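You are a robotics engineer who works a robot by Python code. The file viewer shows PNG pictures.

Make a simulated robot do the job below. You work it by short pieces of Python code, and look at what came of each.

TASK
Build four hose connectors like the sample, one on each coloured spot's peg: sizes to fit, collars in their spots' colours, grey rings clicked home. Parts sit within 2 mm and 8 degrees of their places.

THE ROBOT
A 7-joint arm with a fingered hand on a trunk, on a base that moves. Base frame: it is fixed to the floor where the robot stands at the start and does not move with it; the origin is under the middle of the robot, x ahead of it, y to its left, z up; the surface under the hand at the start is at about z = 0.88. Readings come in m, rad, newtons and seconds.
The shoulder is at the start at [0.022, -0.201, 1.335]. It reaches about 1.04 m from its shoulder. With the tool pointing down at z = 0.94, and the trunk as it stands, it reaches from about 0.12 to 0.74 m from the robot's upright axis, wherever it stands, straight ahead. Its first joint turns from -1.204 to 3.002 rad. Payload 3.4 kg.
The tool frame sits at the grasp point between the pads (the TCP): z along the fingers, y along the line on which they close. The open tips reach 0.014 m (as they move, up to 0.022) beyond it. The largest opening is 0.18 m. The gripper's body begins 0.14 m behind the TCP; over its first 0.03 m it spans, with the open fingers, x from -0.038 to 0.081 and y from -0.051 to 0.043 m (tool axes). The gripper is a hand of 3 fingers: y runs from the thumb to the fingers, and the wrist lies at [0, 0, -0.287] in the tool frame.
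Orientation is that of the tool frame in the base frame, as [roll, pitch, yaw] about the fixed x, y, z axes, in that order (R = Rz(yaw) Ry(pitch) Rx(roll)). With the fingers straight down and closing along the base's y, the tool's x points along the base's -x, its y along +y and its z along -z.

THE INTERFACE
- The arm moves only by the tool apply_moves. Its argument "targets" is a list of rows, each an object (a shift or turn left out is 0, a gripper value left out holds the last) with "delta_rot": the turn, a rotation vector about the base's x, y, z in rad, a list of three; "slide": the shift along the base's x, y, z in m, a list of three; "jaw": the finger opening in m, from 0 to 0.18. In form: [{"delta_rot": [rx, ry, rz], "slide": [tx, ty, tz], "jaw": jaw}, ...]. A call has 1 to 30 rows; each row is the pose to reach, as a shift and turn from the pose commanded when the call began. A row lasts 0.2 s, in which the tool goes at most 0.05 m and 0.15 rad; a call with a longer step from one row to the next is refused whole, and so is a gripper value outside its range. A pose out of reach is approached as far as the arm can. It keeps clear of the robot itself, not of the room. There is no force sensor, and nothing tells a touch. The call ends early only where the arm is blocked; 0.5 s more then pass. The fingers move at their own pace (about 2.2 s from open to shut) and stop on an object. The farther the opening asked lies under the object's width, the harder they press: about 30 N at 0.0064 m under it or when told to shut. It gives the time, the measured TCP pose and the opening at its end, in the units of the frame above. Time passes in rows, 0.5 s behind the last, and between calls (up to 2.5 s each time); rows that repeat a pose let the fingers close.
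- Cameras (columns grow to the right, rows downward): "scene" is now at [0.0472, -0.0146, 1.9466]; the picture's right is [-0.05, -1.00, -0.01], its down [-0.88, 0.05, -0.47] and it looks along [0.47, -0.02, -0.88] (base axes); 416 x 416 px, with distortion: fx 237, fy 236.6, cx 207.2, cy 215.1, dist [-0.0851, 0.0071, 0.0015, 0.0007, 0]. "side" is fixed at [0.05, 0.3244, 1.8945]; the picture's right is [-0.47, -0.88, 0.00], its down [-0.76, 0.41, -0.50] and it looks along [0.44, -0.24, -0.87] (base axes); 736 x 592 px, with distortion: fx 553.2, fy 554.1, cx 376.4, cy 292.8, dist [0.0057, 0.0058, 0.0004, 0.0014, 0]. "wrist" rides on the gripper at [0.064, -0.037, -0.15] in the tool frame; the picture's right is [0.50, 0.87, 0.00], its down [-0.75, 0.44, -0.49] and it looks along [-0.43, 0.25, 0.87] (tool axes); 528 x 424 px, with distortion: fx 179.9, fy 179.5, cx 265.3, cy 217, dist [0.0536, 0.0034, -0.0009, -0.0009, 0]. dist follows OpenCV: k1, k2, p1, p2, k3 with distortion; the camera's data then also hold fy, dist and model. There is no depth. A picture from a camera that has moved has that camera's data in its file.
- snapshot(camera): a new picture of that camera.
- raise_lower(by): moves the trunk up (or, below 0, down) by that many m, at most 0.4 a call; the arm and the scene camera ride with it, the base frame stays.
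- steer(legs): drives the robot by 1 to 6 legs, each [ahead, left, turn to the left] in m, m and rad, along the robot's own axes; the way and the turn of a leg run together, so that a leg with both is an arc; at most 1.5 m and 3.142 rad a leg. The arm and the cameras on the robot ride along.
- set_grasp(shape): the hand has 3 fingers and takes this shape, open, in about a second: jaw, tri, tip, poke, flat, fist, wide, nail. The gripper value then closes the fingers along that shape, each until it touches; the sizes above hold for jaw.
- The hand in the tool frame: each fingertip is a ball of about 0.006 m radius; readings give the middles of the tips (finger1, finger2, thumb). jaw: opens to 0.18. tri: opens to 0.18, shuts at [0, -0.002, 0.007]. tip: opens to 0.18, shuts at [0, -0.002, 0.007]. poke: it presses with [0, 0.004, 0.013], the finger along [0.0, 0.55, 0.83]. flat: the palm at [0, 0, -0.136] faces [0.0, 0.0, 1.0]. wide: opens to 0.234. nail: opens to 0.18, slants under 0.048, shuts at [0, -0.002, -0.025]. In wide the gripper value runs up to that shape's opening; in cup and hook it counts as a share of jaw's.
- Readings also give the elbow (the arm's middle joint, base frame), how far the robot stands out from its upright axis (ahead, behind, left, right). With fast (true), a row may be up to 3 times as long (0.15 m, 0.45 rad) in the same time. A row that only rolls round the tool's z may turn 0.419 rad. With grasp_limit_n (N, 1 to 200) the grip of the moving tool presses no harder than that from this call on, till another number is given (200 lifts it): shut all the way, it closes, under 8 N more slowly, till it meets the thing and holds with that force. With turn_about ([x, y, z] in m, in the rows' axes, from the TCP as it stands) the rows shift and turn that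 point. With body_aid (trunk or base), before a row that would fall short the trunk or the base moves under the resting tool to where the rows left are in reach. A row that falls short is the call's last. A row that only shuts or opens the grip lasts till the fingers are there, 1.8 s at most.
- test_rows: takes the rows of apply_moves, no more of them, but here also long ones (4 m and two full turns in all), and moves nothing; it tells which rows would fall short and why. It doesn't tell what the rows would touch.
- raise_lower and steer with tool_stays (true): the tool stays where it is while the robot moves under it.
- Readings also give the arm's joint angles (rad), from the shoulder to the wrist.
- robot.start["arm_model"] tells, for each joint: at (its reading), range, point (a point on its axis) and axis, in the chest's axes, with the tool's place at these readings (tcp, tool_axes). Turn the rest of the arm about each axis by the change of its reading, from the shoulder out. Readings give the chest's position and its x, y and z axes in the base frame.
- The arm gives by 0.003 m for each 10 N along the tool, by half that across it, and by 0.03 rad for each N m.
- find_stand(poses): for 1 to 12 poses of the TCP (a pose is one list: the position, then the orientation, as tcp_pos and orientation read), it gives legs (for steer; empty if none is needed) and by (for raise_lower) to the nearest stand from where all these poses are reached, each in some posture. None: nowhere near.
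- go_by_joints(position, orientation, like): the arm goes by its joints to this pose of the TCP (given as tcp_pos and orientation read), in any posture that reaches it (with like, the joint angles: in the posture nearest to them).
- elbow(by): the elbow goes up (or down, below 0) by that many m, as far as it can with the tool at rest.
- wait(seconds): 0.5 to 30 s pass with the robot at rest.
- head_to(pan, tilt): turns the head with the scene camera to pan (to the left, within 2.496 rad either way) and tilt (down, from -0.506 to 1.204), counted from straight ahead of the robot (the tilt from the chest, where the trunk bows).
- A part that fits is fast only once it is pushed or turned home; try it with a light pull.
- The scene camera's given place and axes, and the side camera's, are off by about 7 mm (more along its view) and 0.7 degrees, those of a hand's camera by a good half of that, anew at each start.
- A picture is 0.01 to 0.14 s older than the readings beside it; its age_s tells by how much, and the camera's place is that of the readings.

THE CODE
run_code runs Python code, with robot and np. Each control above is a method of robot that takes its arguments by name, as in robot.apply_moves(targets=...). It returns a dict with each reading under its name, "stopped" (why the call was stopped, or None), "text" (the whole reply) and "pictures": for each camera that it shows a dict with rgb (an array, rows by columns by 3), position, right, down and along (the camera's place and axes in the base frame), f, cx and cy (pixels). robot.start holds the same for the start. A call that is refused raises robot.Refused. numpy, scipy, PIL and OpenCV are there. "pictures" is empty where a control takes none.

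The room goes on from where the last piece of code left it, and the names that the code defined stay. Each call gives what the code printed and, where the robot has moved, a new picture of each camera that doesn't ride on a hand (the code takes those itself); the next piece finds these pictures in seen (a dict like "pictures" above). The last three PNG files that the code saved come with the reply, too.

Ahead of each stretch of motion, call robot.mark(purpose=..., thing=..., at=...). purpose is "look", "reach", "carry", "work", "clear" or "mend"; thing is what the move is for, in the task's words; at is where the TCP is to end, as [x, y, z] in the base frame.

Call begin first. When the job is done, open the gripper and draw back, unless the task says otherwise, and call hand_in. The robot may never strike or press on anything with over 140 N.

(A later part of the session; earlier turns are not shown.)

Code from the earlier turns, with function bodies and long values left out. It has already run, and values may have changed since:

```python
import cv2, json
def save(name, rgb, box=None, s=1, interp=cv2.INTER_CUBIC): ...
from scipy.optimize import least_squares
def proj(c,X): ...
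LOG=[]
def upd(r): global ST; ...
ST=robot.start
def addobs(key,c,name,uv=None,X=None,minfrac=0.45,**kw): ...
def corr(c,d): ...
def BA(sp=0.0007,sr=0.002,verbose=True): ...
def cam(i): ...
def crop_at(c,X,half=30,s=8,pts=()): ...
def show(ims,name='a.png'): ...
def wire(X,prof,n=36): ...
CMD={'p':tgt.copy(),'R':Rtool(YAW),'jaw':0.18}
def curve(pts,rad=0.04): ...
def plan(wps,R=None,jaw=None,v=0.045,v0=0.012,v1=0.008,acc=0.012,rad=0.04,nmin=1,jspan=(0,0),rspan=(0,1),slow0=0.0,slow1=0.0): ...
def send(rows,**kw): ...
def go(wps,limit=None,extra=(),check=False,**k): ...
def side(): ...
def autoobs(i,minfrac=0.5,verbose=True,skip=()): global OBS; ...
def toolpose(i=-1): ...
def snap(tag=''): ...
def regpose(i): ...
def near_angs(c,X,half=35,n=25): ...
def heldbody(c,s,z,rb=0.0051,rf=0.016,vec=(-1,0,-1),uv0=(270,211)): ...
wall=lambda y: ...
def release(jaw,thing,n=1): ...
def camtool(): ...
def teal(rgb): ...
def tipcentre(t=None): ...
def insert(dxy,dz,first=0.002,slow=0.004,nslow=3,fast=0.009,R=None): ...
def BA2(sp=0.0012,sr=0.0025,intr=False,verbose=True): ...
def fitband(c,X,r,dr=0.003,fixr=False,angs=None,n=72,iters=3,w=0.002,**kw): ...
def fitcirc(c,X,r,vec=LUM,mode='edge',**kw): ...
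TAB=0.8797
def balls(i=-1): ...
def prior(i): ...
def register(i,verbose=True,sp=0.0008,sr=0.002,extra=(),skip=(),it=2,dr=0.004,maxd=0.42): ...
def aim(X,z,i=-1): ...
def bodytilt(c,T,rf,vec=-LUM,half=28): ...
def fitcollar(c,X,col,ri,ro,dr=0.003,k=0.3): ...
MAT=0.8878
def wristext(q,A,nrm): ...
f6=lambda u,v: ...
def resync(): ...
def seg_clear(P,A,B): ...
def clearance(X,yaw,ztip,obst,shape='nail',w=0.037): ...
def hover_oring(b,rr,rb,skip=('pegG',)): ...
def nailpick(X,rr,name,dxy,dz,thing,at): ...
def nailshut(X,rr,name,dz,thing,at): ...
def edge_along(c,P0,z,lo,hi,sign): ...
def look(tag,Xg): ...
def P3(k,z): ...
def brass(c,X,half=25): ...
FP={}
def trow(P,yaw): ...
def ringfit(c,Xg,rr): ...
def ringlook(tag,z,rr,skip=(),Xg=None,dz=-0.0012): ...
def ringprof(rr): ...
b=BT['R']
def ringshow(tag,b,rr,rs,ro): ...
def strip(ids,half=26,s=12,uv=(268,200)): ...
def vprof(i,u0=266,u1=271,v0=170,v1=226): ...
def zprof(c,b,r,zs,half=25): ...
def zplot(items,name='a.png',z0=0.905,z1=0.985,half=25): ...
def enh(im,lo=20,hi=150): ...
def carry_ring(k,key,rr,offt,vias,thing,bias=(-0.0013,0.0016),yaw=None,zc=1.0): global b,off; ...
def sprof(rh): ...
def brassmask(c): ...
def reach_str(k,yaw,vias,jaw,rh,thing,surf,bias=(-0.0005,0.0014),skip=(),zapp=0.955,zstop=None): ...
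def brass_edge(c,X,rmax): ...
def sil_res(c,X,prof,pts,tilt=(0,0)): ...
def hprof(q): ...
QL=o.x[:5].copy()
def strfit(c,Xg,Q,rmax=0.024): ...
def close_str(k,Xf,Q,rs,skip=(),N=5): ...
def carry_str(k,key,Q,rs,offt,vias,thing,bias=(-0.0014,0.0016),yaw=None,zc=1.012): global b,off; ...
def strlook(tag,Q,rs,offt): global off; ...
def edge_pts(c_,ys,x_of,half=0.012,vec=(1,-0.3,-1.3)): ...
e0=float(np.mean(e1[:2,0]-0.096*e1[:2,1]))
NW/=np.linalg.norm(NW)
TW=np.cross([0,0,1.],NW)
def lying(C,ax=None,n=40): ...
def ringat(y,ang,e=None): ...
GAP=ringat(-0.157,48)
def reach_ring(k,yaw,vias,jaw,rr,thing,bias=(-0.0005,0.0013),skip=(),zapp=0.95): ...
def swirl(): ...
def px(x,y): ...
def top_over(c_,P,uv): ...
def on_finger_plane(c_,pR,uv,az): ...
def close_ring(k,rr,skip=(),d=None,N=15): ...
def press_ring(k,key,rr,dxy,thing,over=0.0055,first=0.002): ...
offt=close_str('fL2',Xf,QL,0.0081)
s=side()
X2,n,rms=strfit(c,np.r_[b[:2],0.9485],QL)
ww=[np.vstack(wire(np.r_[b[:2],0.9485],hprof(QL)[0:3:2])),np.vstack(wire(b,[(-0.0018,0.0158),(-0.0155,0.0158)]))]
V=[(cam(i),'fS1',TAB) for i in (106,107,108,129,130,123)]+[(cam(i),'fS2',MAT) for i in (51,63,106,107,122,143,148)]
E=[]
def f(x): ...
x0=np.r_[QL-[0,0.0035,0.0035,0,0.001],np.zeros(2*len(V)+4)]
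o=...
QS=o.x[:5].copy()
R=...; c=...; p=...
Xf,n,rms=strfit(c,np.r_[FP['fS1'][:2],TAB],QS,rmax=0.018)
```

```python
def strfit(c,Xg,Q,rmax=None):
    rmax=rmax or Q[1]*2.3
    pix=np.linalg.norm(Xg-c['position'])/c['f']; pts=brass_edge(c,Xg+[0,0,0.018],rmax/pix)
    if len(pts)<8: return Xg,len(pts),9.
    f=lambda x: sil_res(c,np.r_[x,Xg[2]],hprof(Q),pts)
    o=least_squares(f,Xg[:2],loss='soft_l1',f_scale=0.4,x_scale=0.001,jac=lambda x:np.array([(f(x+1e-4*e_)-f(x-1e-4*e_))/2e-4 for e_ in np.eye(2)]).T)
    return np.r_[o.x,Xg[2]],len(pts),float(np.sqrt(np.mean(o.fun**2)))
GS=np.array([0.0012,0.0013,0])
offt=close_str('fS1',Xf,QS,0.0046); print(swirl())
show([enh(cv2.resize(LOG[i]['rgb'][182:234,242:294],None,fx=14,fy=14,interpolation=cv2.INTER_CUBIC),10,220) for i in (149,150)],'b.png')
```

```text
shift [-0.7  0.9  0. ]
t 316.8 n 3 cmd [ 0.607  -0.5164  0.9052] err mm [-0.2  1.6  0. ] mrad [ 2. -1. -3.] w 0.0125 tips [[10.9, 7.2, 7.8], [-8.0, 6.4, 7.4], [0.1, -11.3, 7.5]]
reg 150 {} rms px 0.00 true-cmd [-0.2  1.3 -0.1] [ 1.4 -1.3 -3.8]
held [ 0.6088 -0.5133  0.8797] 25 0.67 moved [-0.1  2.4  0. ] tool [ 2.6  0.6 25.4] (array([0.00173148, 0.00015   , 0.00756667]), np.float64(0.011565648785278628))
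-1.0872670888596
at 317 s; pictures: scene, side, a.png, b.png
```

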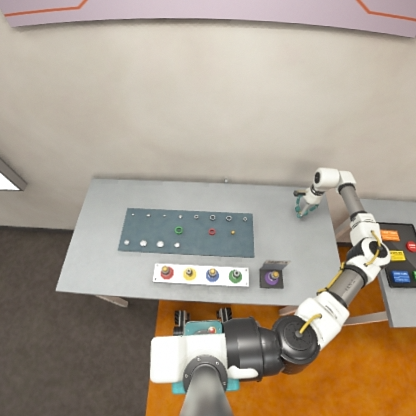

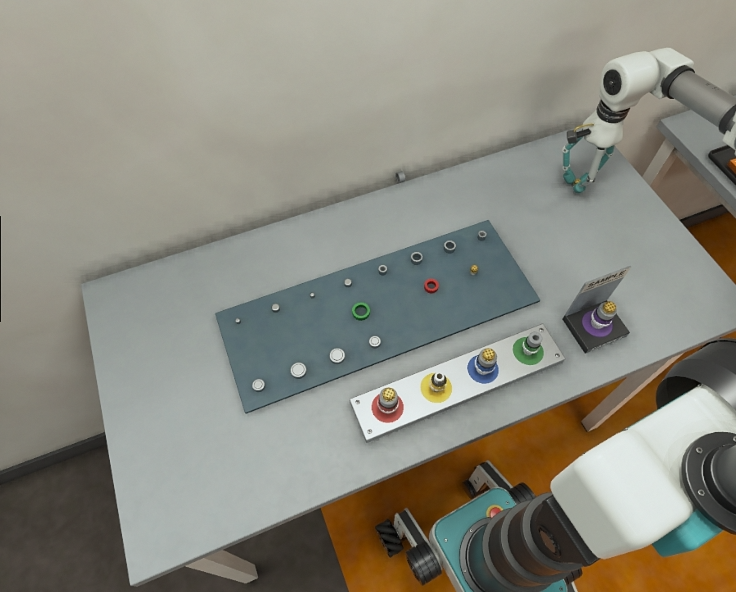

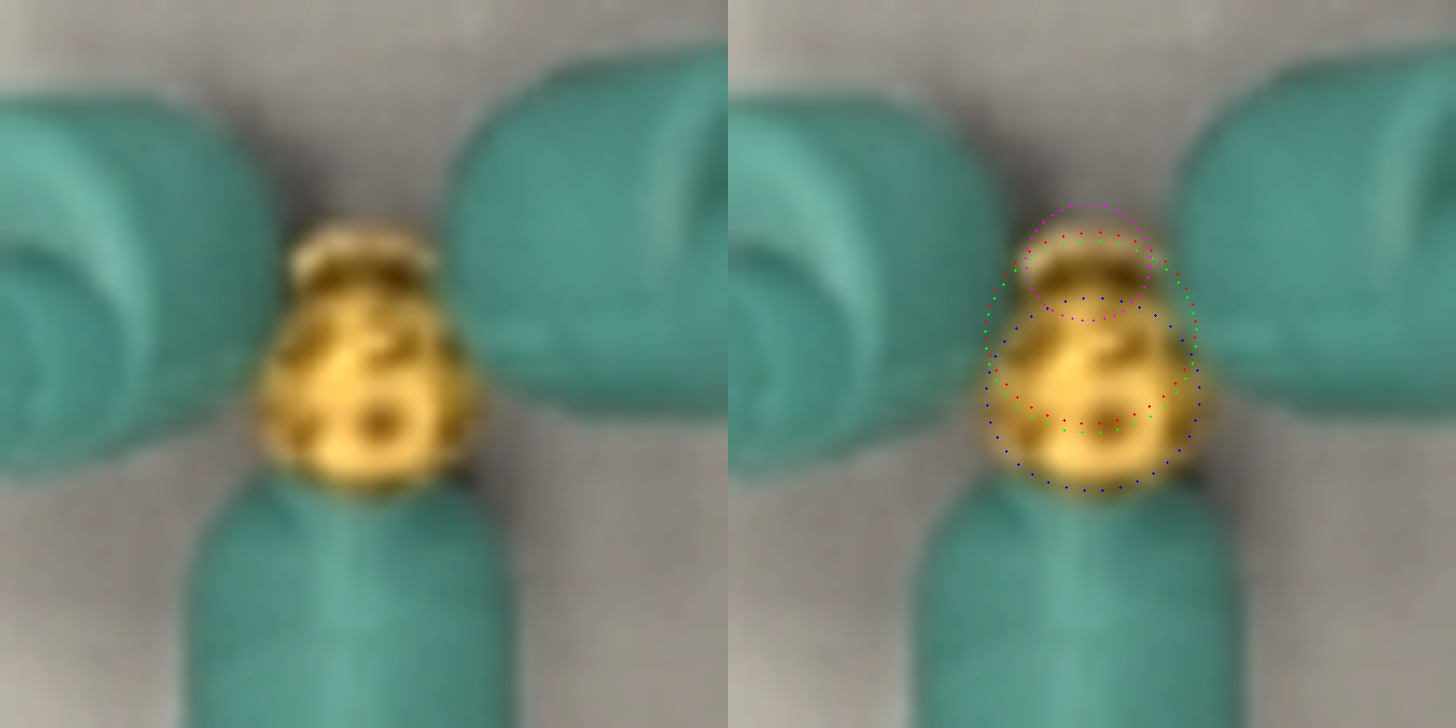

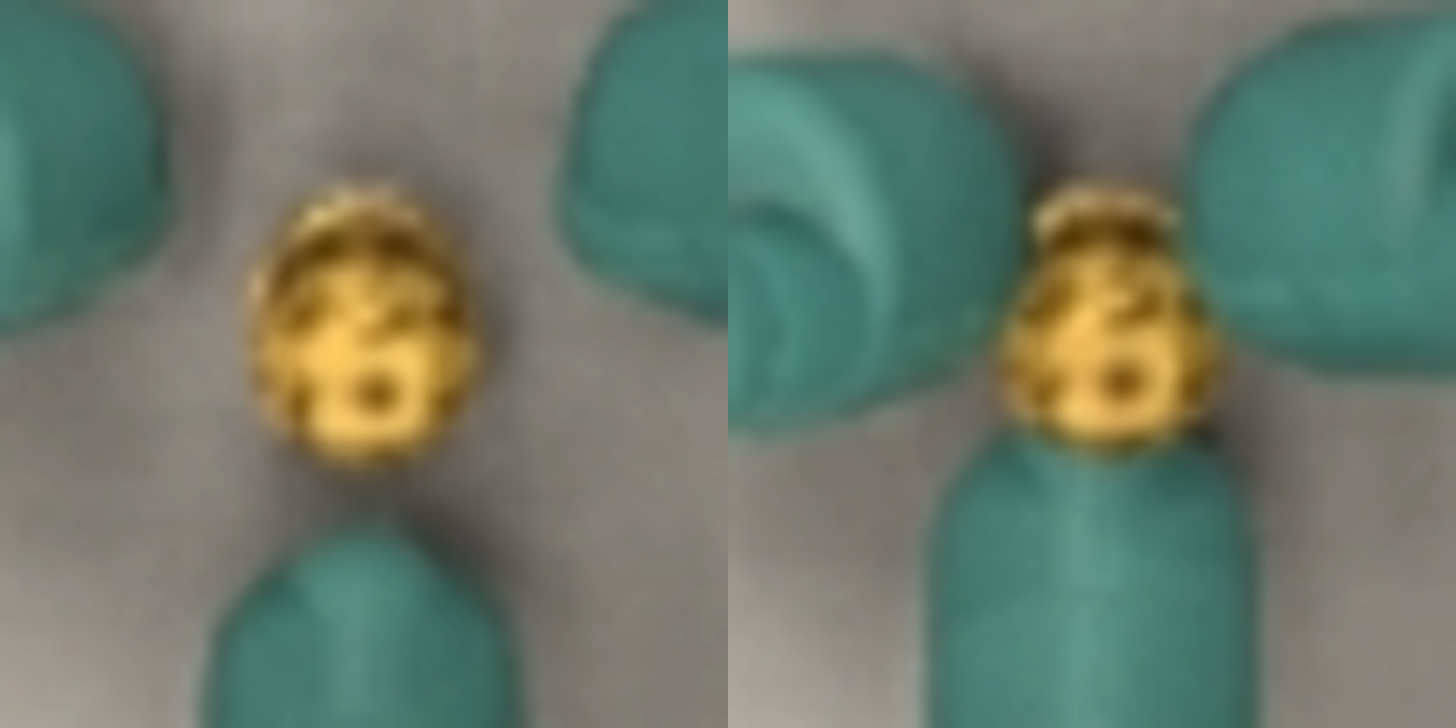

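```python
F_=carry_str('fS1','G',QS,0.0046,offt,[np.r_[CMD['p'][:2],0.975],[0.40,-0.19,1.015]],'small strainer',bias=(-0.0021,0.0006))
X2,n,rms=strfit(cam(-1),F_,QS); print(X2,n,rms)
```

```text
t 320.7 n 15 cmd [ 0.3056 -0.1551  0.9897] err mm [-0.9  0.7  0.5] mrad [ 1.  5. -4.] w 0.0138 tips [[12.1, 6.8, 6.7], [-9.1, 4.8, 7.0], [0.0, -10.8, 5.4]]
reg 151 {'pegB': 0.62, 'pegG': 0.54, 'pegS': 0.46} rms px 0.35 true-cmd [-1.9 -0.5 -0.3] [-0.2  6.  -4.4]
foot [ 0.3055 -0.1538  0.964 ] ring [ 0.3055 -0.1527  0.9593] diff mm [-0.1  1.1 -4.7] (array([0.00197131, 0.0008041 , 0.00636667]), np.float64(0.01177035121382772))
[ 0.30627931 -0.15362135  0.96398498] 28 0.44905091591814966
at 321 s; pictures: scene, side, a.png, b.png
```

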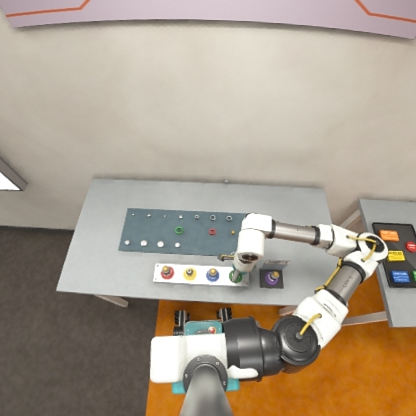

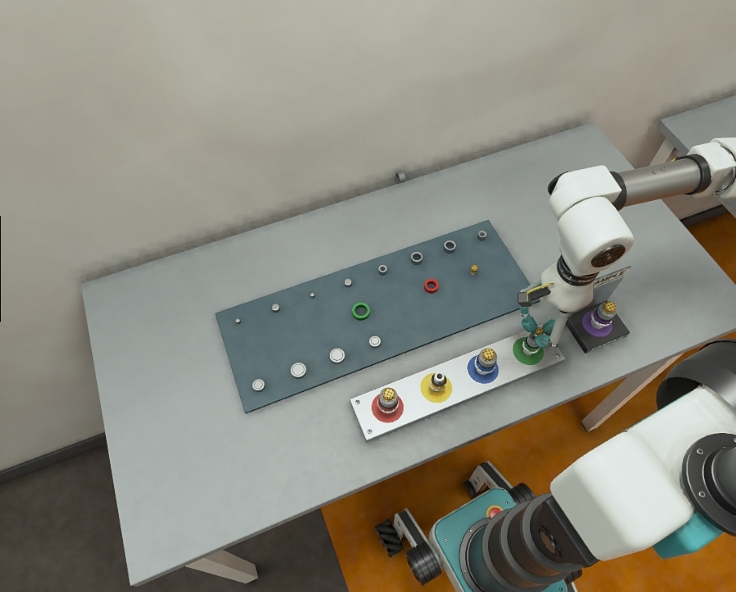

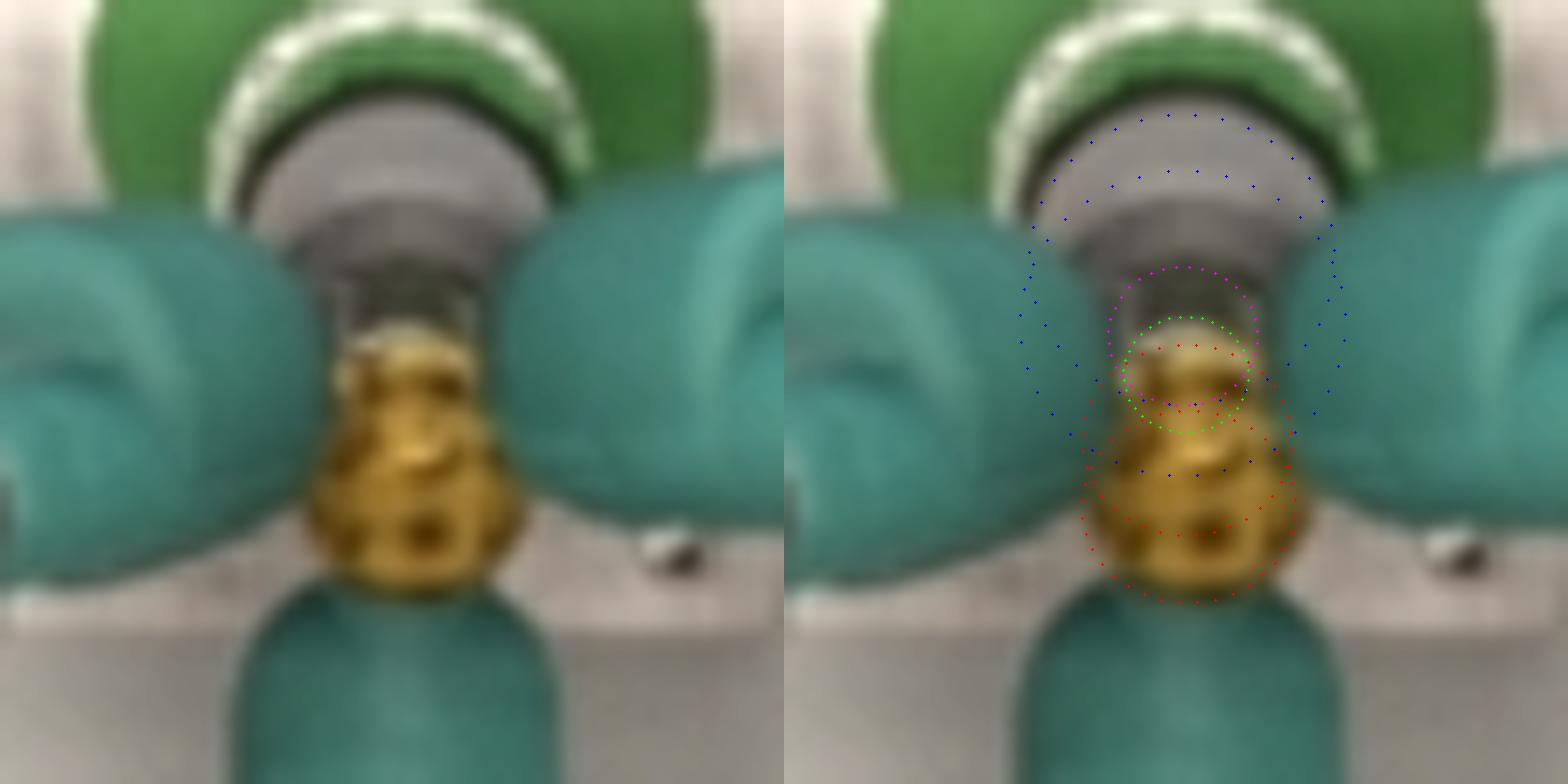

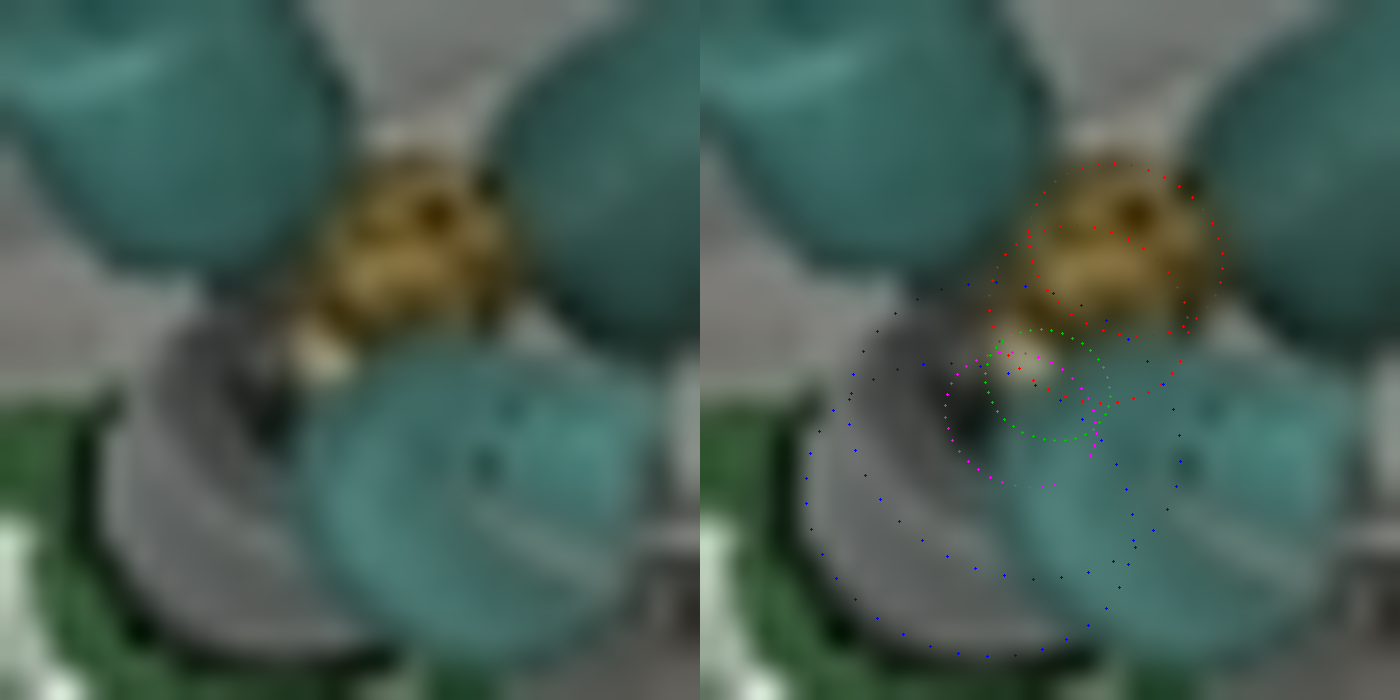

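```python
send([{'slide':[-0.0005,0.0014,-0.0015]},{'slide':[-0.0005,0.0014,-0.0035]}])
F_,X2=strlook('fS1 at hole',QS,0.0046,offt)
```

```text
t 321.5 n 2 cmd [ 0.3051 -0.1537  0.9862] err mm [0.7 1.6 0.5] mrad [-0.  3. -4.] w 0.0126 tips [[12.1, 6.8, 6.7], [-8.6, 5.8, 7.5], [0.8, -10.8, 7.3]]
reg 152 {'pegB': 0.68, 'pegG': 0.54, 'pegS': 0.43} rms px 0.35 true-cmd [-1.4  0.6 -0.1] [-0.   4.9 -4.3]
foot [ 0.3056 -0.1514  0.9607] fit [ 0.3064 -0.1509  0.9607] 26 0.44 ring [ 0.3055 -0.1527  0.9593] diff mm [-0.1 -1.4 -1.4] lag -0.1 (array([0.00201336, 0.00084853, 0.00716667]), np.float64(0.011711550469379777))
at 321 s; pictures: scene, side, a.png
```

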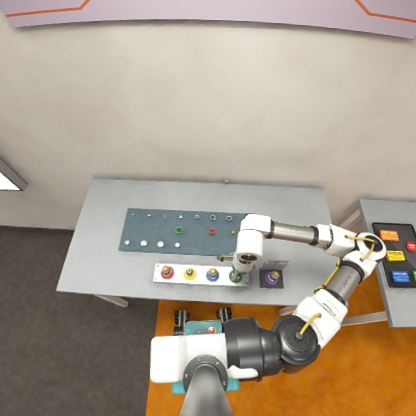

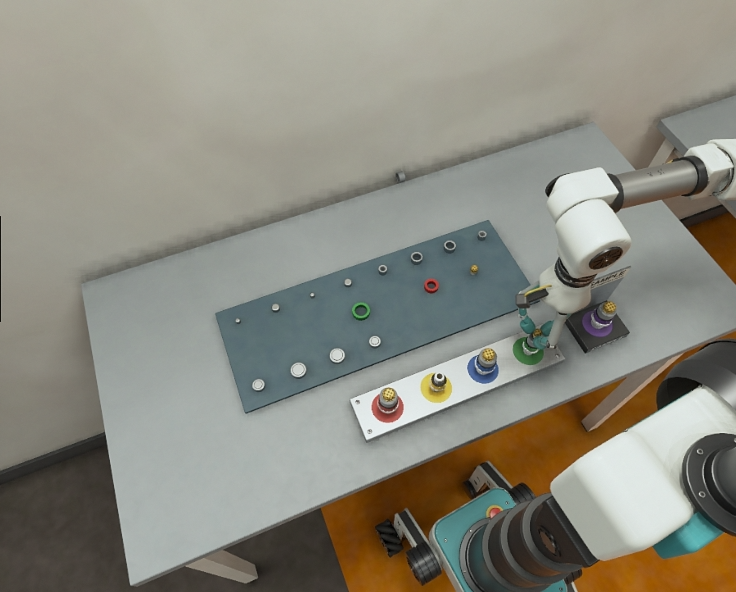

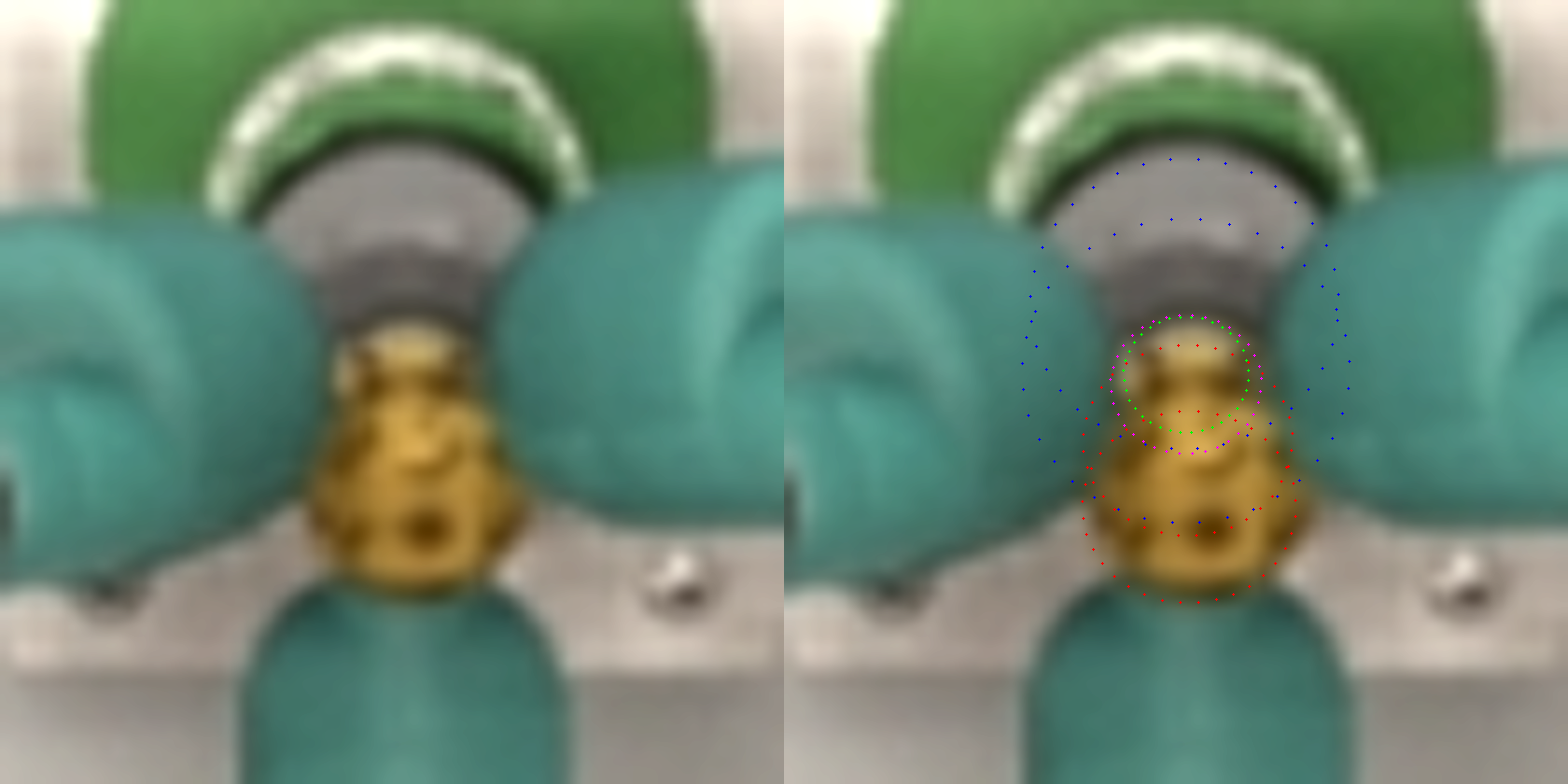

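```python
insert((-0.0006,-0.0009),0.0118,first=0.0005,slow=0.002,nslow=3)
F_,X2=strlook('fS1 down',QS,0.0046,offt)
```

```text
t 322.9 n 5 cmd [ 0.3045 -0.1546  0.9744] err mm [-1.1  1.2  0.7] mrad [-0.  3. -4.] w 0.0126 tips [[12.1, 6.8, 6.7], [-8.1, 6.5, 6.9], [0.8, -10.8, 7.3]]
reg 153 {'pegB': 0.56, 'pegG': 0.51, 'pegS': 0.4} rms px 0.39 true-cmd [-1.8  0.7  0.2] [-0.5  4.6 -4.6]
foot [ 0.3045 -0.1521  0.9492] fit [ 0.3053 -0.1512  0.9492] 27 0.75 ring [ 0.3055 -0.1527  0.9593] diff mm [ 1.  -0.6 10.1] lag 0.2 (array([0.00208686, 0.00080133, 0.00696667]), np.float64(0.01167248674874755))
at 323 s; pictures: scene, side, a.png
```

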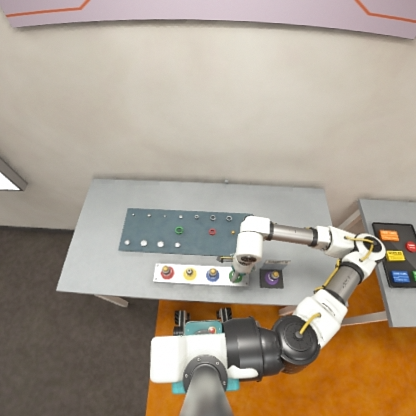

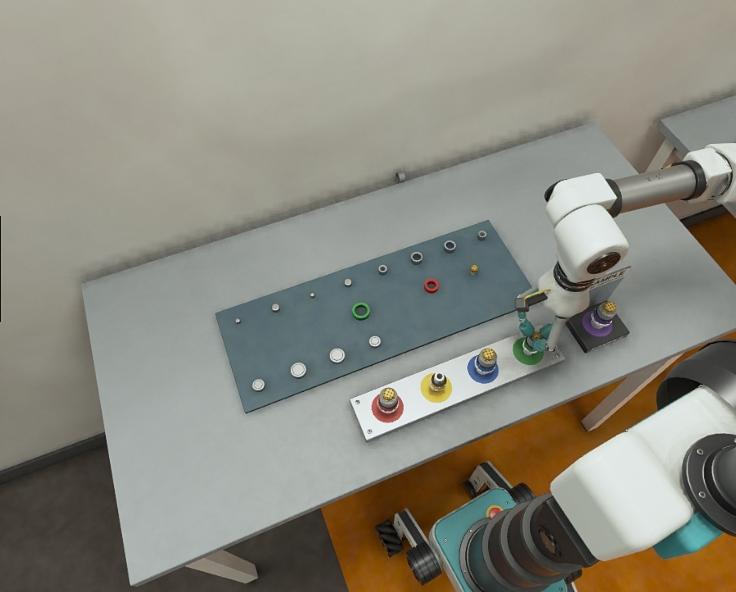

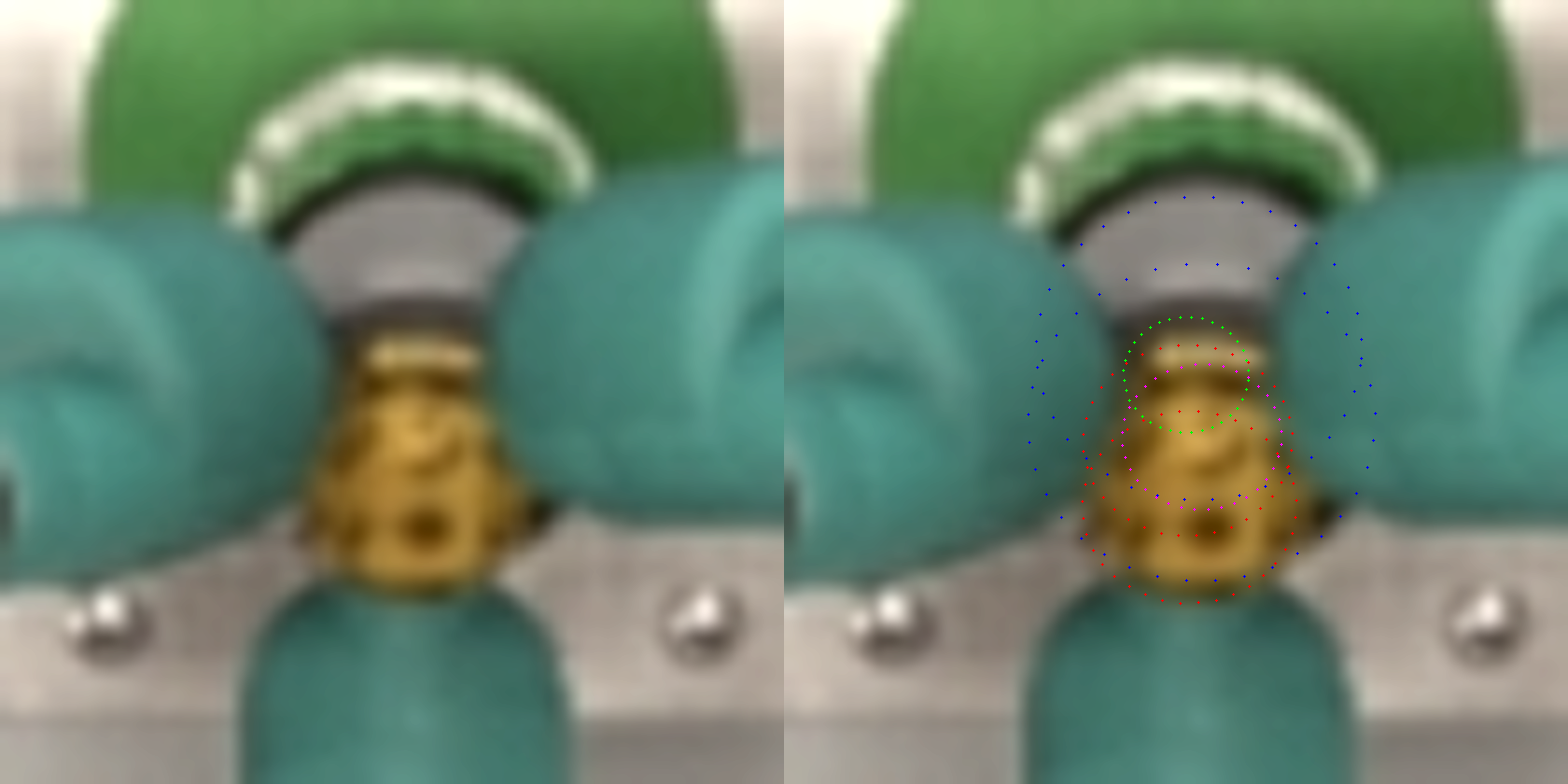

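```python
release(0.030,'small strainer')
c=snap('fS1 released'); register(-1); c=cam(-1); s=side()
X2,n,rms=strfit(c,np.r_[b[:2],0.948],QS); print(X2,n,rms)
ww=[np.vstack(wire(np.r_[b[:2],0.948],hprof(QS)[0:3:2])),np.vstack(wire(b,[(-0.0018,0.0123),(-0.0155,0.0123)]))]
show([enh(crop_at(c,b,30,12,ww),10,200),crop_at(s,b,15,24,ww)],'a.png')
def Rtilt(th):
    th=np.radians(th); Z=np.array([0,0,1.]); z_=NW*np.sin(th)-Z*np.cos(th); y_=NW*np.cos(th)+Z*np.sin(th); return np.c_[np.cross(y_,z_),y_,z_]
robot.mark(purpose='clear',thing='green connector',at=[0.62,-0.14,1.02])
go([np.r_[CMD['p'][:2],1.015],[0.62,-0.14,1.02]],R=Rtilt(15),rspan=(0.2,1),v=0.048,v0=0.01,v1=0.015,rad=0.035,check=True,limit=30)
robot.mark(purpose='mend',thing='small grey ring',at=list(map(float,GAP+[0,0,0.025])))
r=upd(robot.set_grasp(shape='poke')); print(r['text'][:420])
c=snap('poke'); register(-1); c=cam(-1); s=side(); p,R=regpose(len(LOG)-1)
save('b.png',c['rgb'],s=2.5); show([crop_at(s,p+[-0.02,0,0.06],75,6)],'c.png')
```

```text
t 324.2 n 1 cmd [ 0.3045 -0.1546  0.9744] err mm [0.2 2.8 0.2] mrad [-0.  3. -4.] w 0.0313 tips [[18.9, 11.1, 7.0], [-17.6, 11.9, 7.2], [0.2, -21.0, 6.8]]
reg 154 {'pegB': 0.53, 'pegG': 0.44, 'pegS': 0.56} rms px 0.38 true-cmd [-1.5  1.  -0.8] [-0.6  5.2 -3.5]
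[ 0.30509572 -0.15174945  0.948     ] 60 0.6017773162197484
t 326.8 n 10 cmd [ 0.62 -0.14  1.02] err mm [-0.4  1.5  0.7] mrad [ 0.  0. -1.] w 0.0314 tips [[18.9, 11.1, 7.0], [-17.6, 11.9, 7.2], [0.7, -21.2, 6.5]]
time_s: 328.4
tcp_pos: [0.6198, -0.1387, 1.0212]
orientation: [2.878, 0.0, 1.472]
width: 0.0001
shape: poke
fingertips: [[0.0123, 0.0074, -0.0444], [-0.0118, 0.0057, -0.0405], [0.0005, 0.0021, 0.0082]]
joint angles: [1.436, 0.712, -1.419, 1.621, -1.897, 1.492, -2.138]
elbow: [0.3502, -0.4263, 1.2961]
trunk travel left (down, up): [-0.437, 0.105]
robot x, y, heading: [0.0132, 0.0017, 0.004]
stands out: [0.644, 0.272, 
reg 155 {} rms px 0.00 true-cmd [-0.4  0.8  0.8] [ 1.4 -1.3 -3. ]
at 328 s; pictures: scene, side, a.png, b.png, c.png
```

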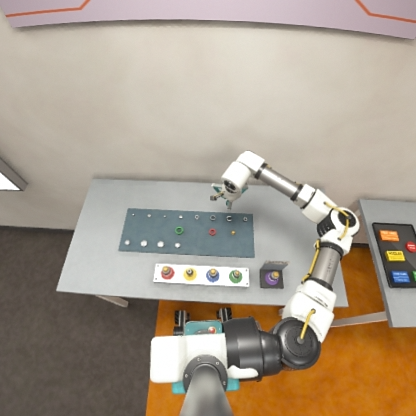

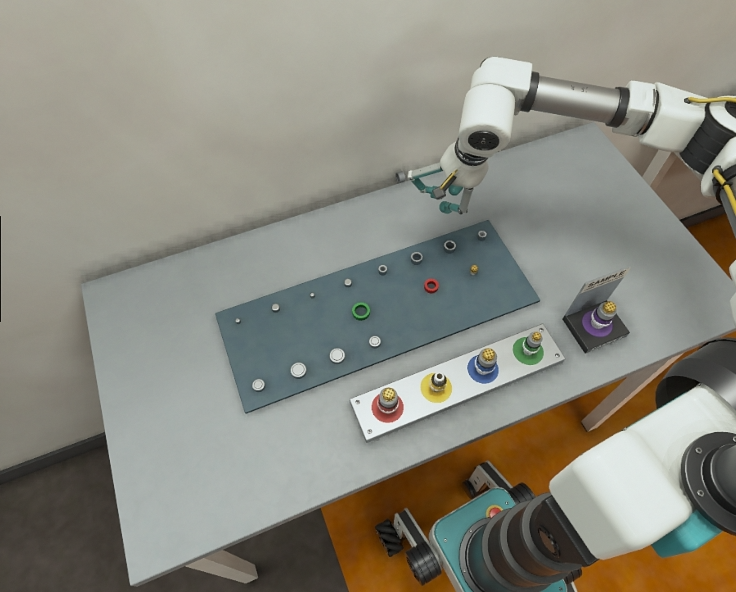

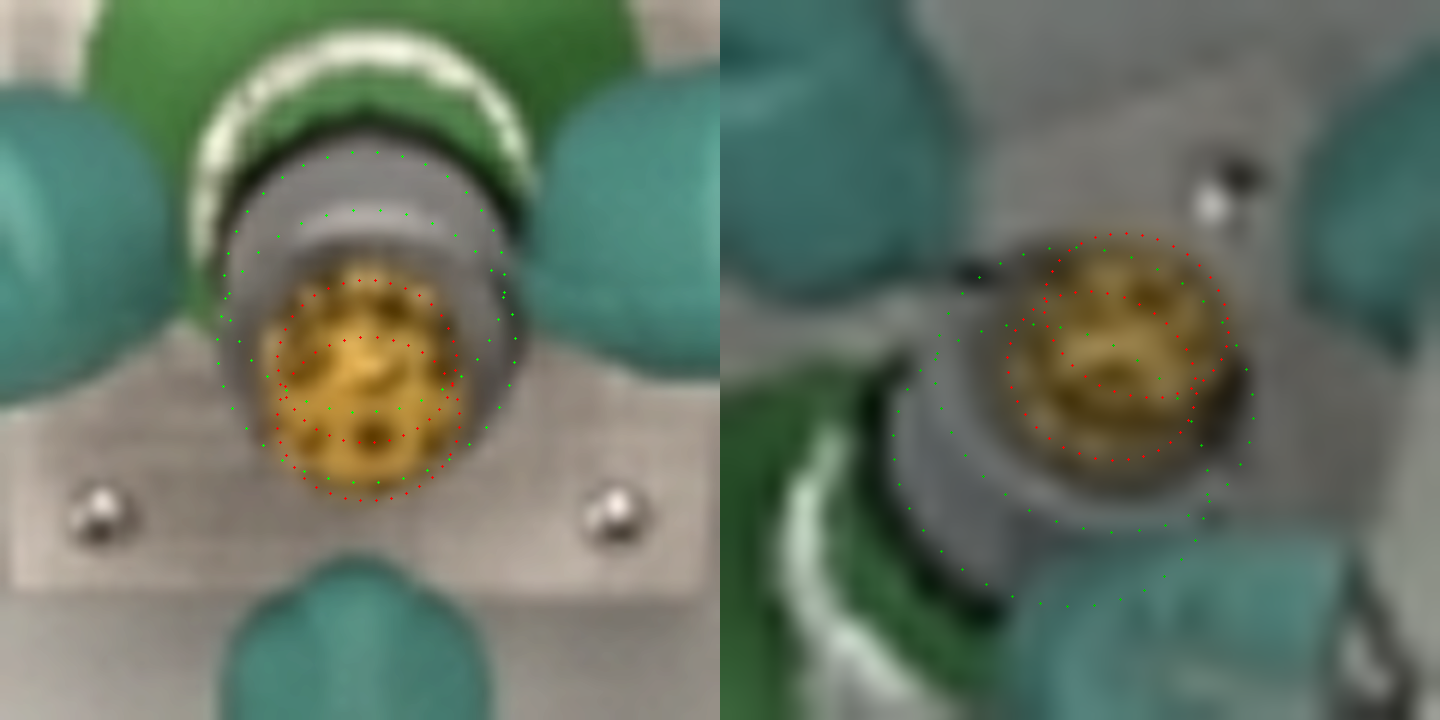

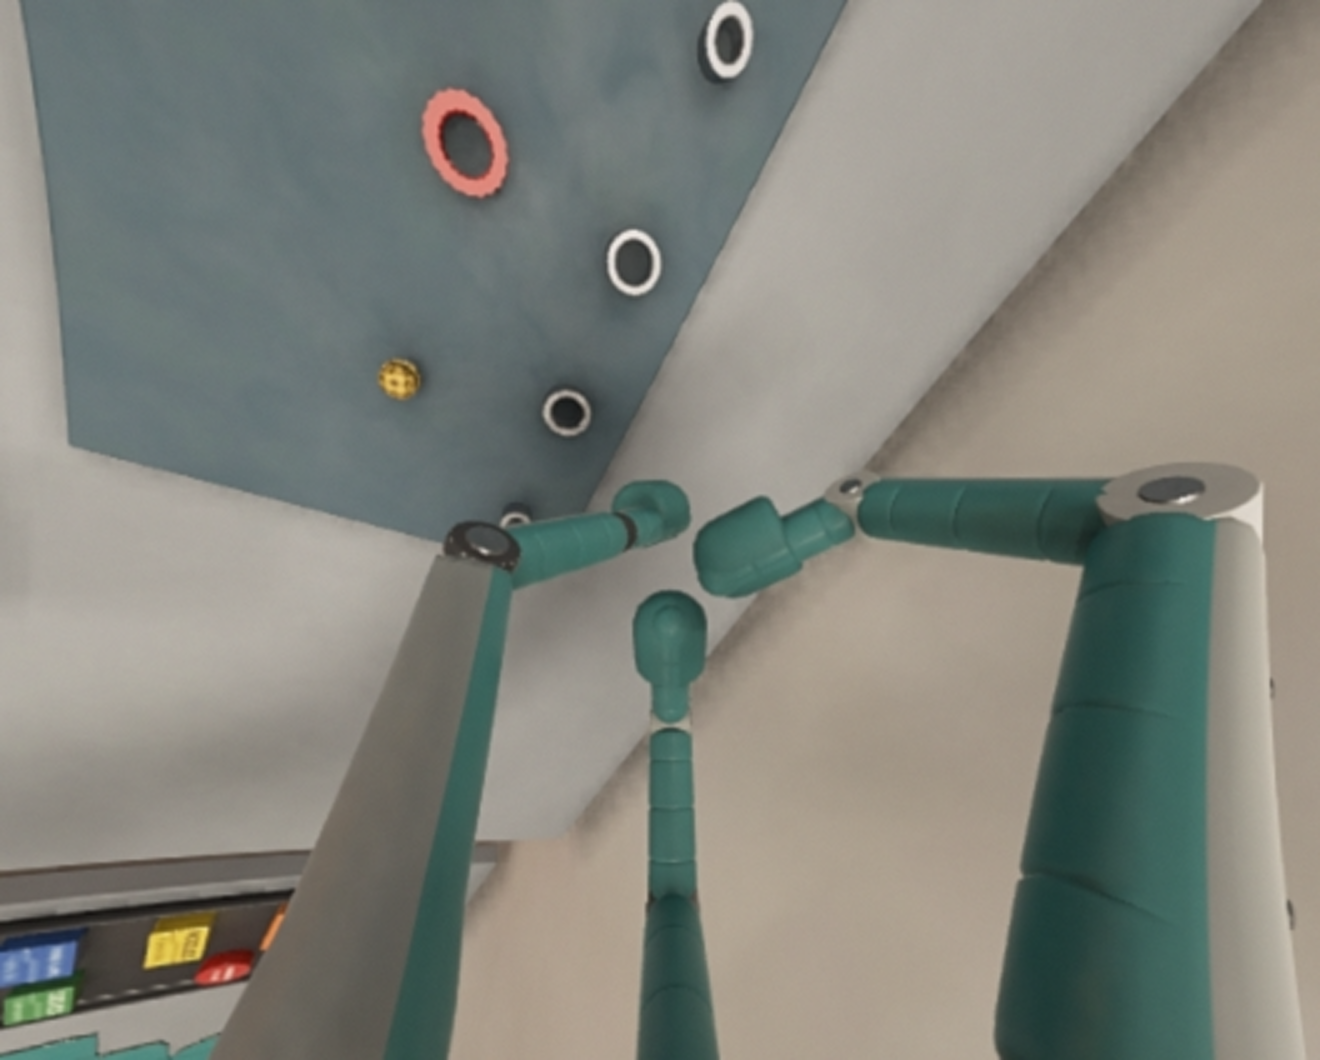

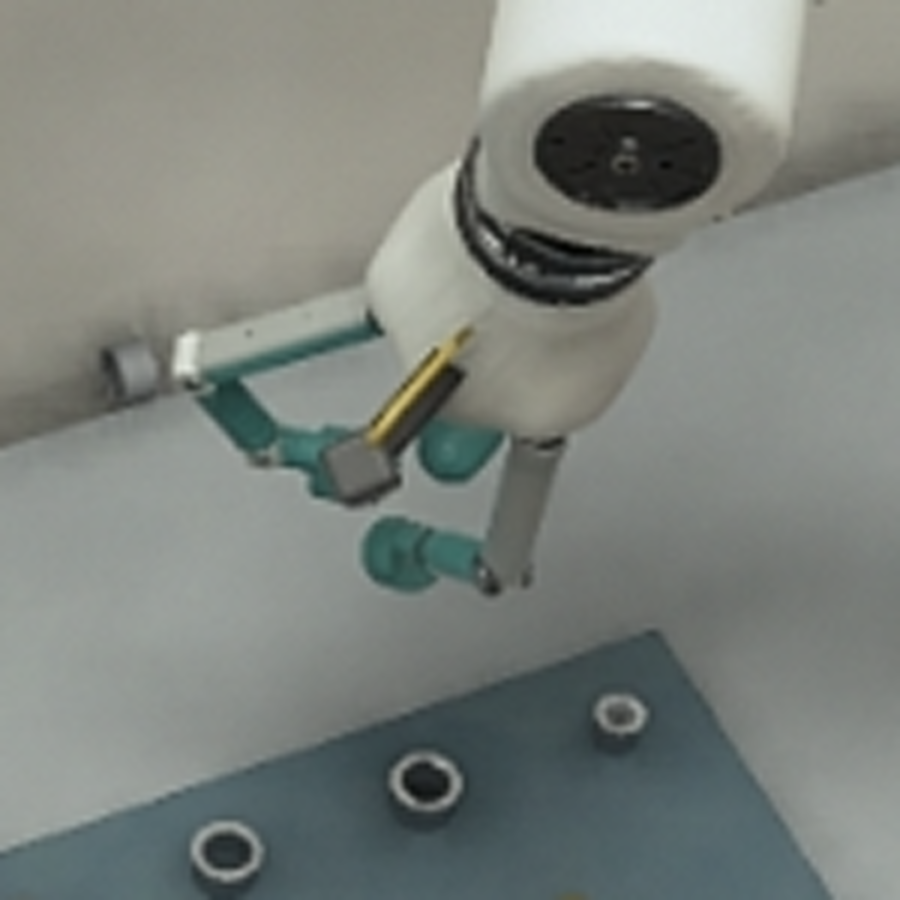

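```python
pR=regpose(155); c=cam(155)
K_=[on_finger_plane(c,pR,uv,30) for uv in ((472,203),(503,205),(341,198))]; print('knuckle, outer, mid',K_)
print('thumb',[on_finger_plane(c,pR,uv,270) for uv in ((193,219),(252,212))])
TH=33; Rp=Rtilt(TH); BALL=np.array([0.0002,0.0017,0.008])
for r_,z_ in K_:
    P_=np.array([r_*np.cos(np.pi/6),r_*0.5,z_]); print('to wall, from ball (mm):',round(((Rp@(P_-BALL))@NW+0.009)*1000,1))
Z=np.array([0,0,1.])
Bc=GAP+0.0183*(np.sin(np.radians(12))*NW+np.cos(np.radians(12))*Z)+0.0009*TW
hov=Bc-0.005*NW+0.012*Z-Rp@BALL-np.array([-0.0004,0.0012,0]); print(Bc,hov)
go([hov-0.05*NW+0.035*Z,hov],R=Rp,rspan=(0,0.6),v=0.04,v0=0.012,v1=0.005,acc=0.008,rad=0.03,check=True)
def pokelook(tag,C=None,ax=None):
    c=snap(tag); register(-1,verbose=False); c=cam(-1); p,R=regpose(len(LOG)-1); s=side()
    t=np.array(ST['fingertips'])[2]; B_=p+R@t; C=GAP if C is None else C
    print('ball',B_.round(4),'from edge mm',round((B_[0]-0.096*B_[1]-e0)*NW[0]*1000,1),'over table',round((B_[2]-TAB)*1000,1),'thumb',(t*1000).round(1))
    ww=lying(C,ax)+[balls()[0][48:]]
    show([enh(crop_at(c,C,32,12),30,210),enh(crop_at(c,C,32,12,ww),30,210)],'a.png'); show([enh(crop_at(s,C,16,22),30,200),enh(crop_at(s,C,16,22,ww),30,200)],'b.png')
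    return c,s,B_
c,s,B_=pokelook('over gap')
```

```text
knuckle, outer, mid [(np.float64(0.088), np.float64(-0.0817)), (np.float64(0.0915), np.float64(-0.0872)), (np.float64(0.0555), np.float64(-0.0377))]
thumb [(np.float64(0.0482), np.float64(-0.0581)), (np.float64(0.0138), np.float64(-0.0169))]
to wall, from ball (mm): -4.4
to wall, from ball (mm): -5.9
to wall, from ball (mm): 6.0
[ 0.82959749 -0.1573412   0.90583041] [ 0.81924488 -0.15770986  0.92361389]
t 331.2 n 9 cmd [ 0.8192 -0.1577  0.9236] err mm [-0.   2.3 -0.6] mrad [3. 5. 3.] w 0.0001 tips [[13.6, 8.0, -45.7], [-12.7, 6.9, -45.9], [-0.8, 0.1, 8.4]]
ball [ 0.8231 -0.1575  0.9164] from edge mm 6.5 over table 36.7 thumb [-0.8  0.1  8.4]
at 331 s; pictures: scene, side, a.png, b.png
```

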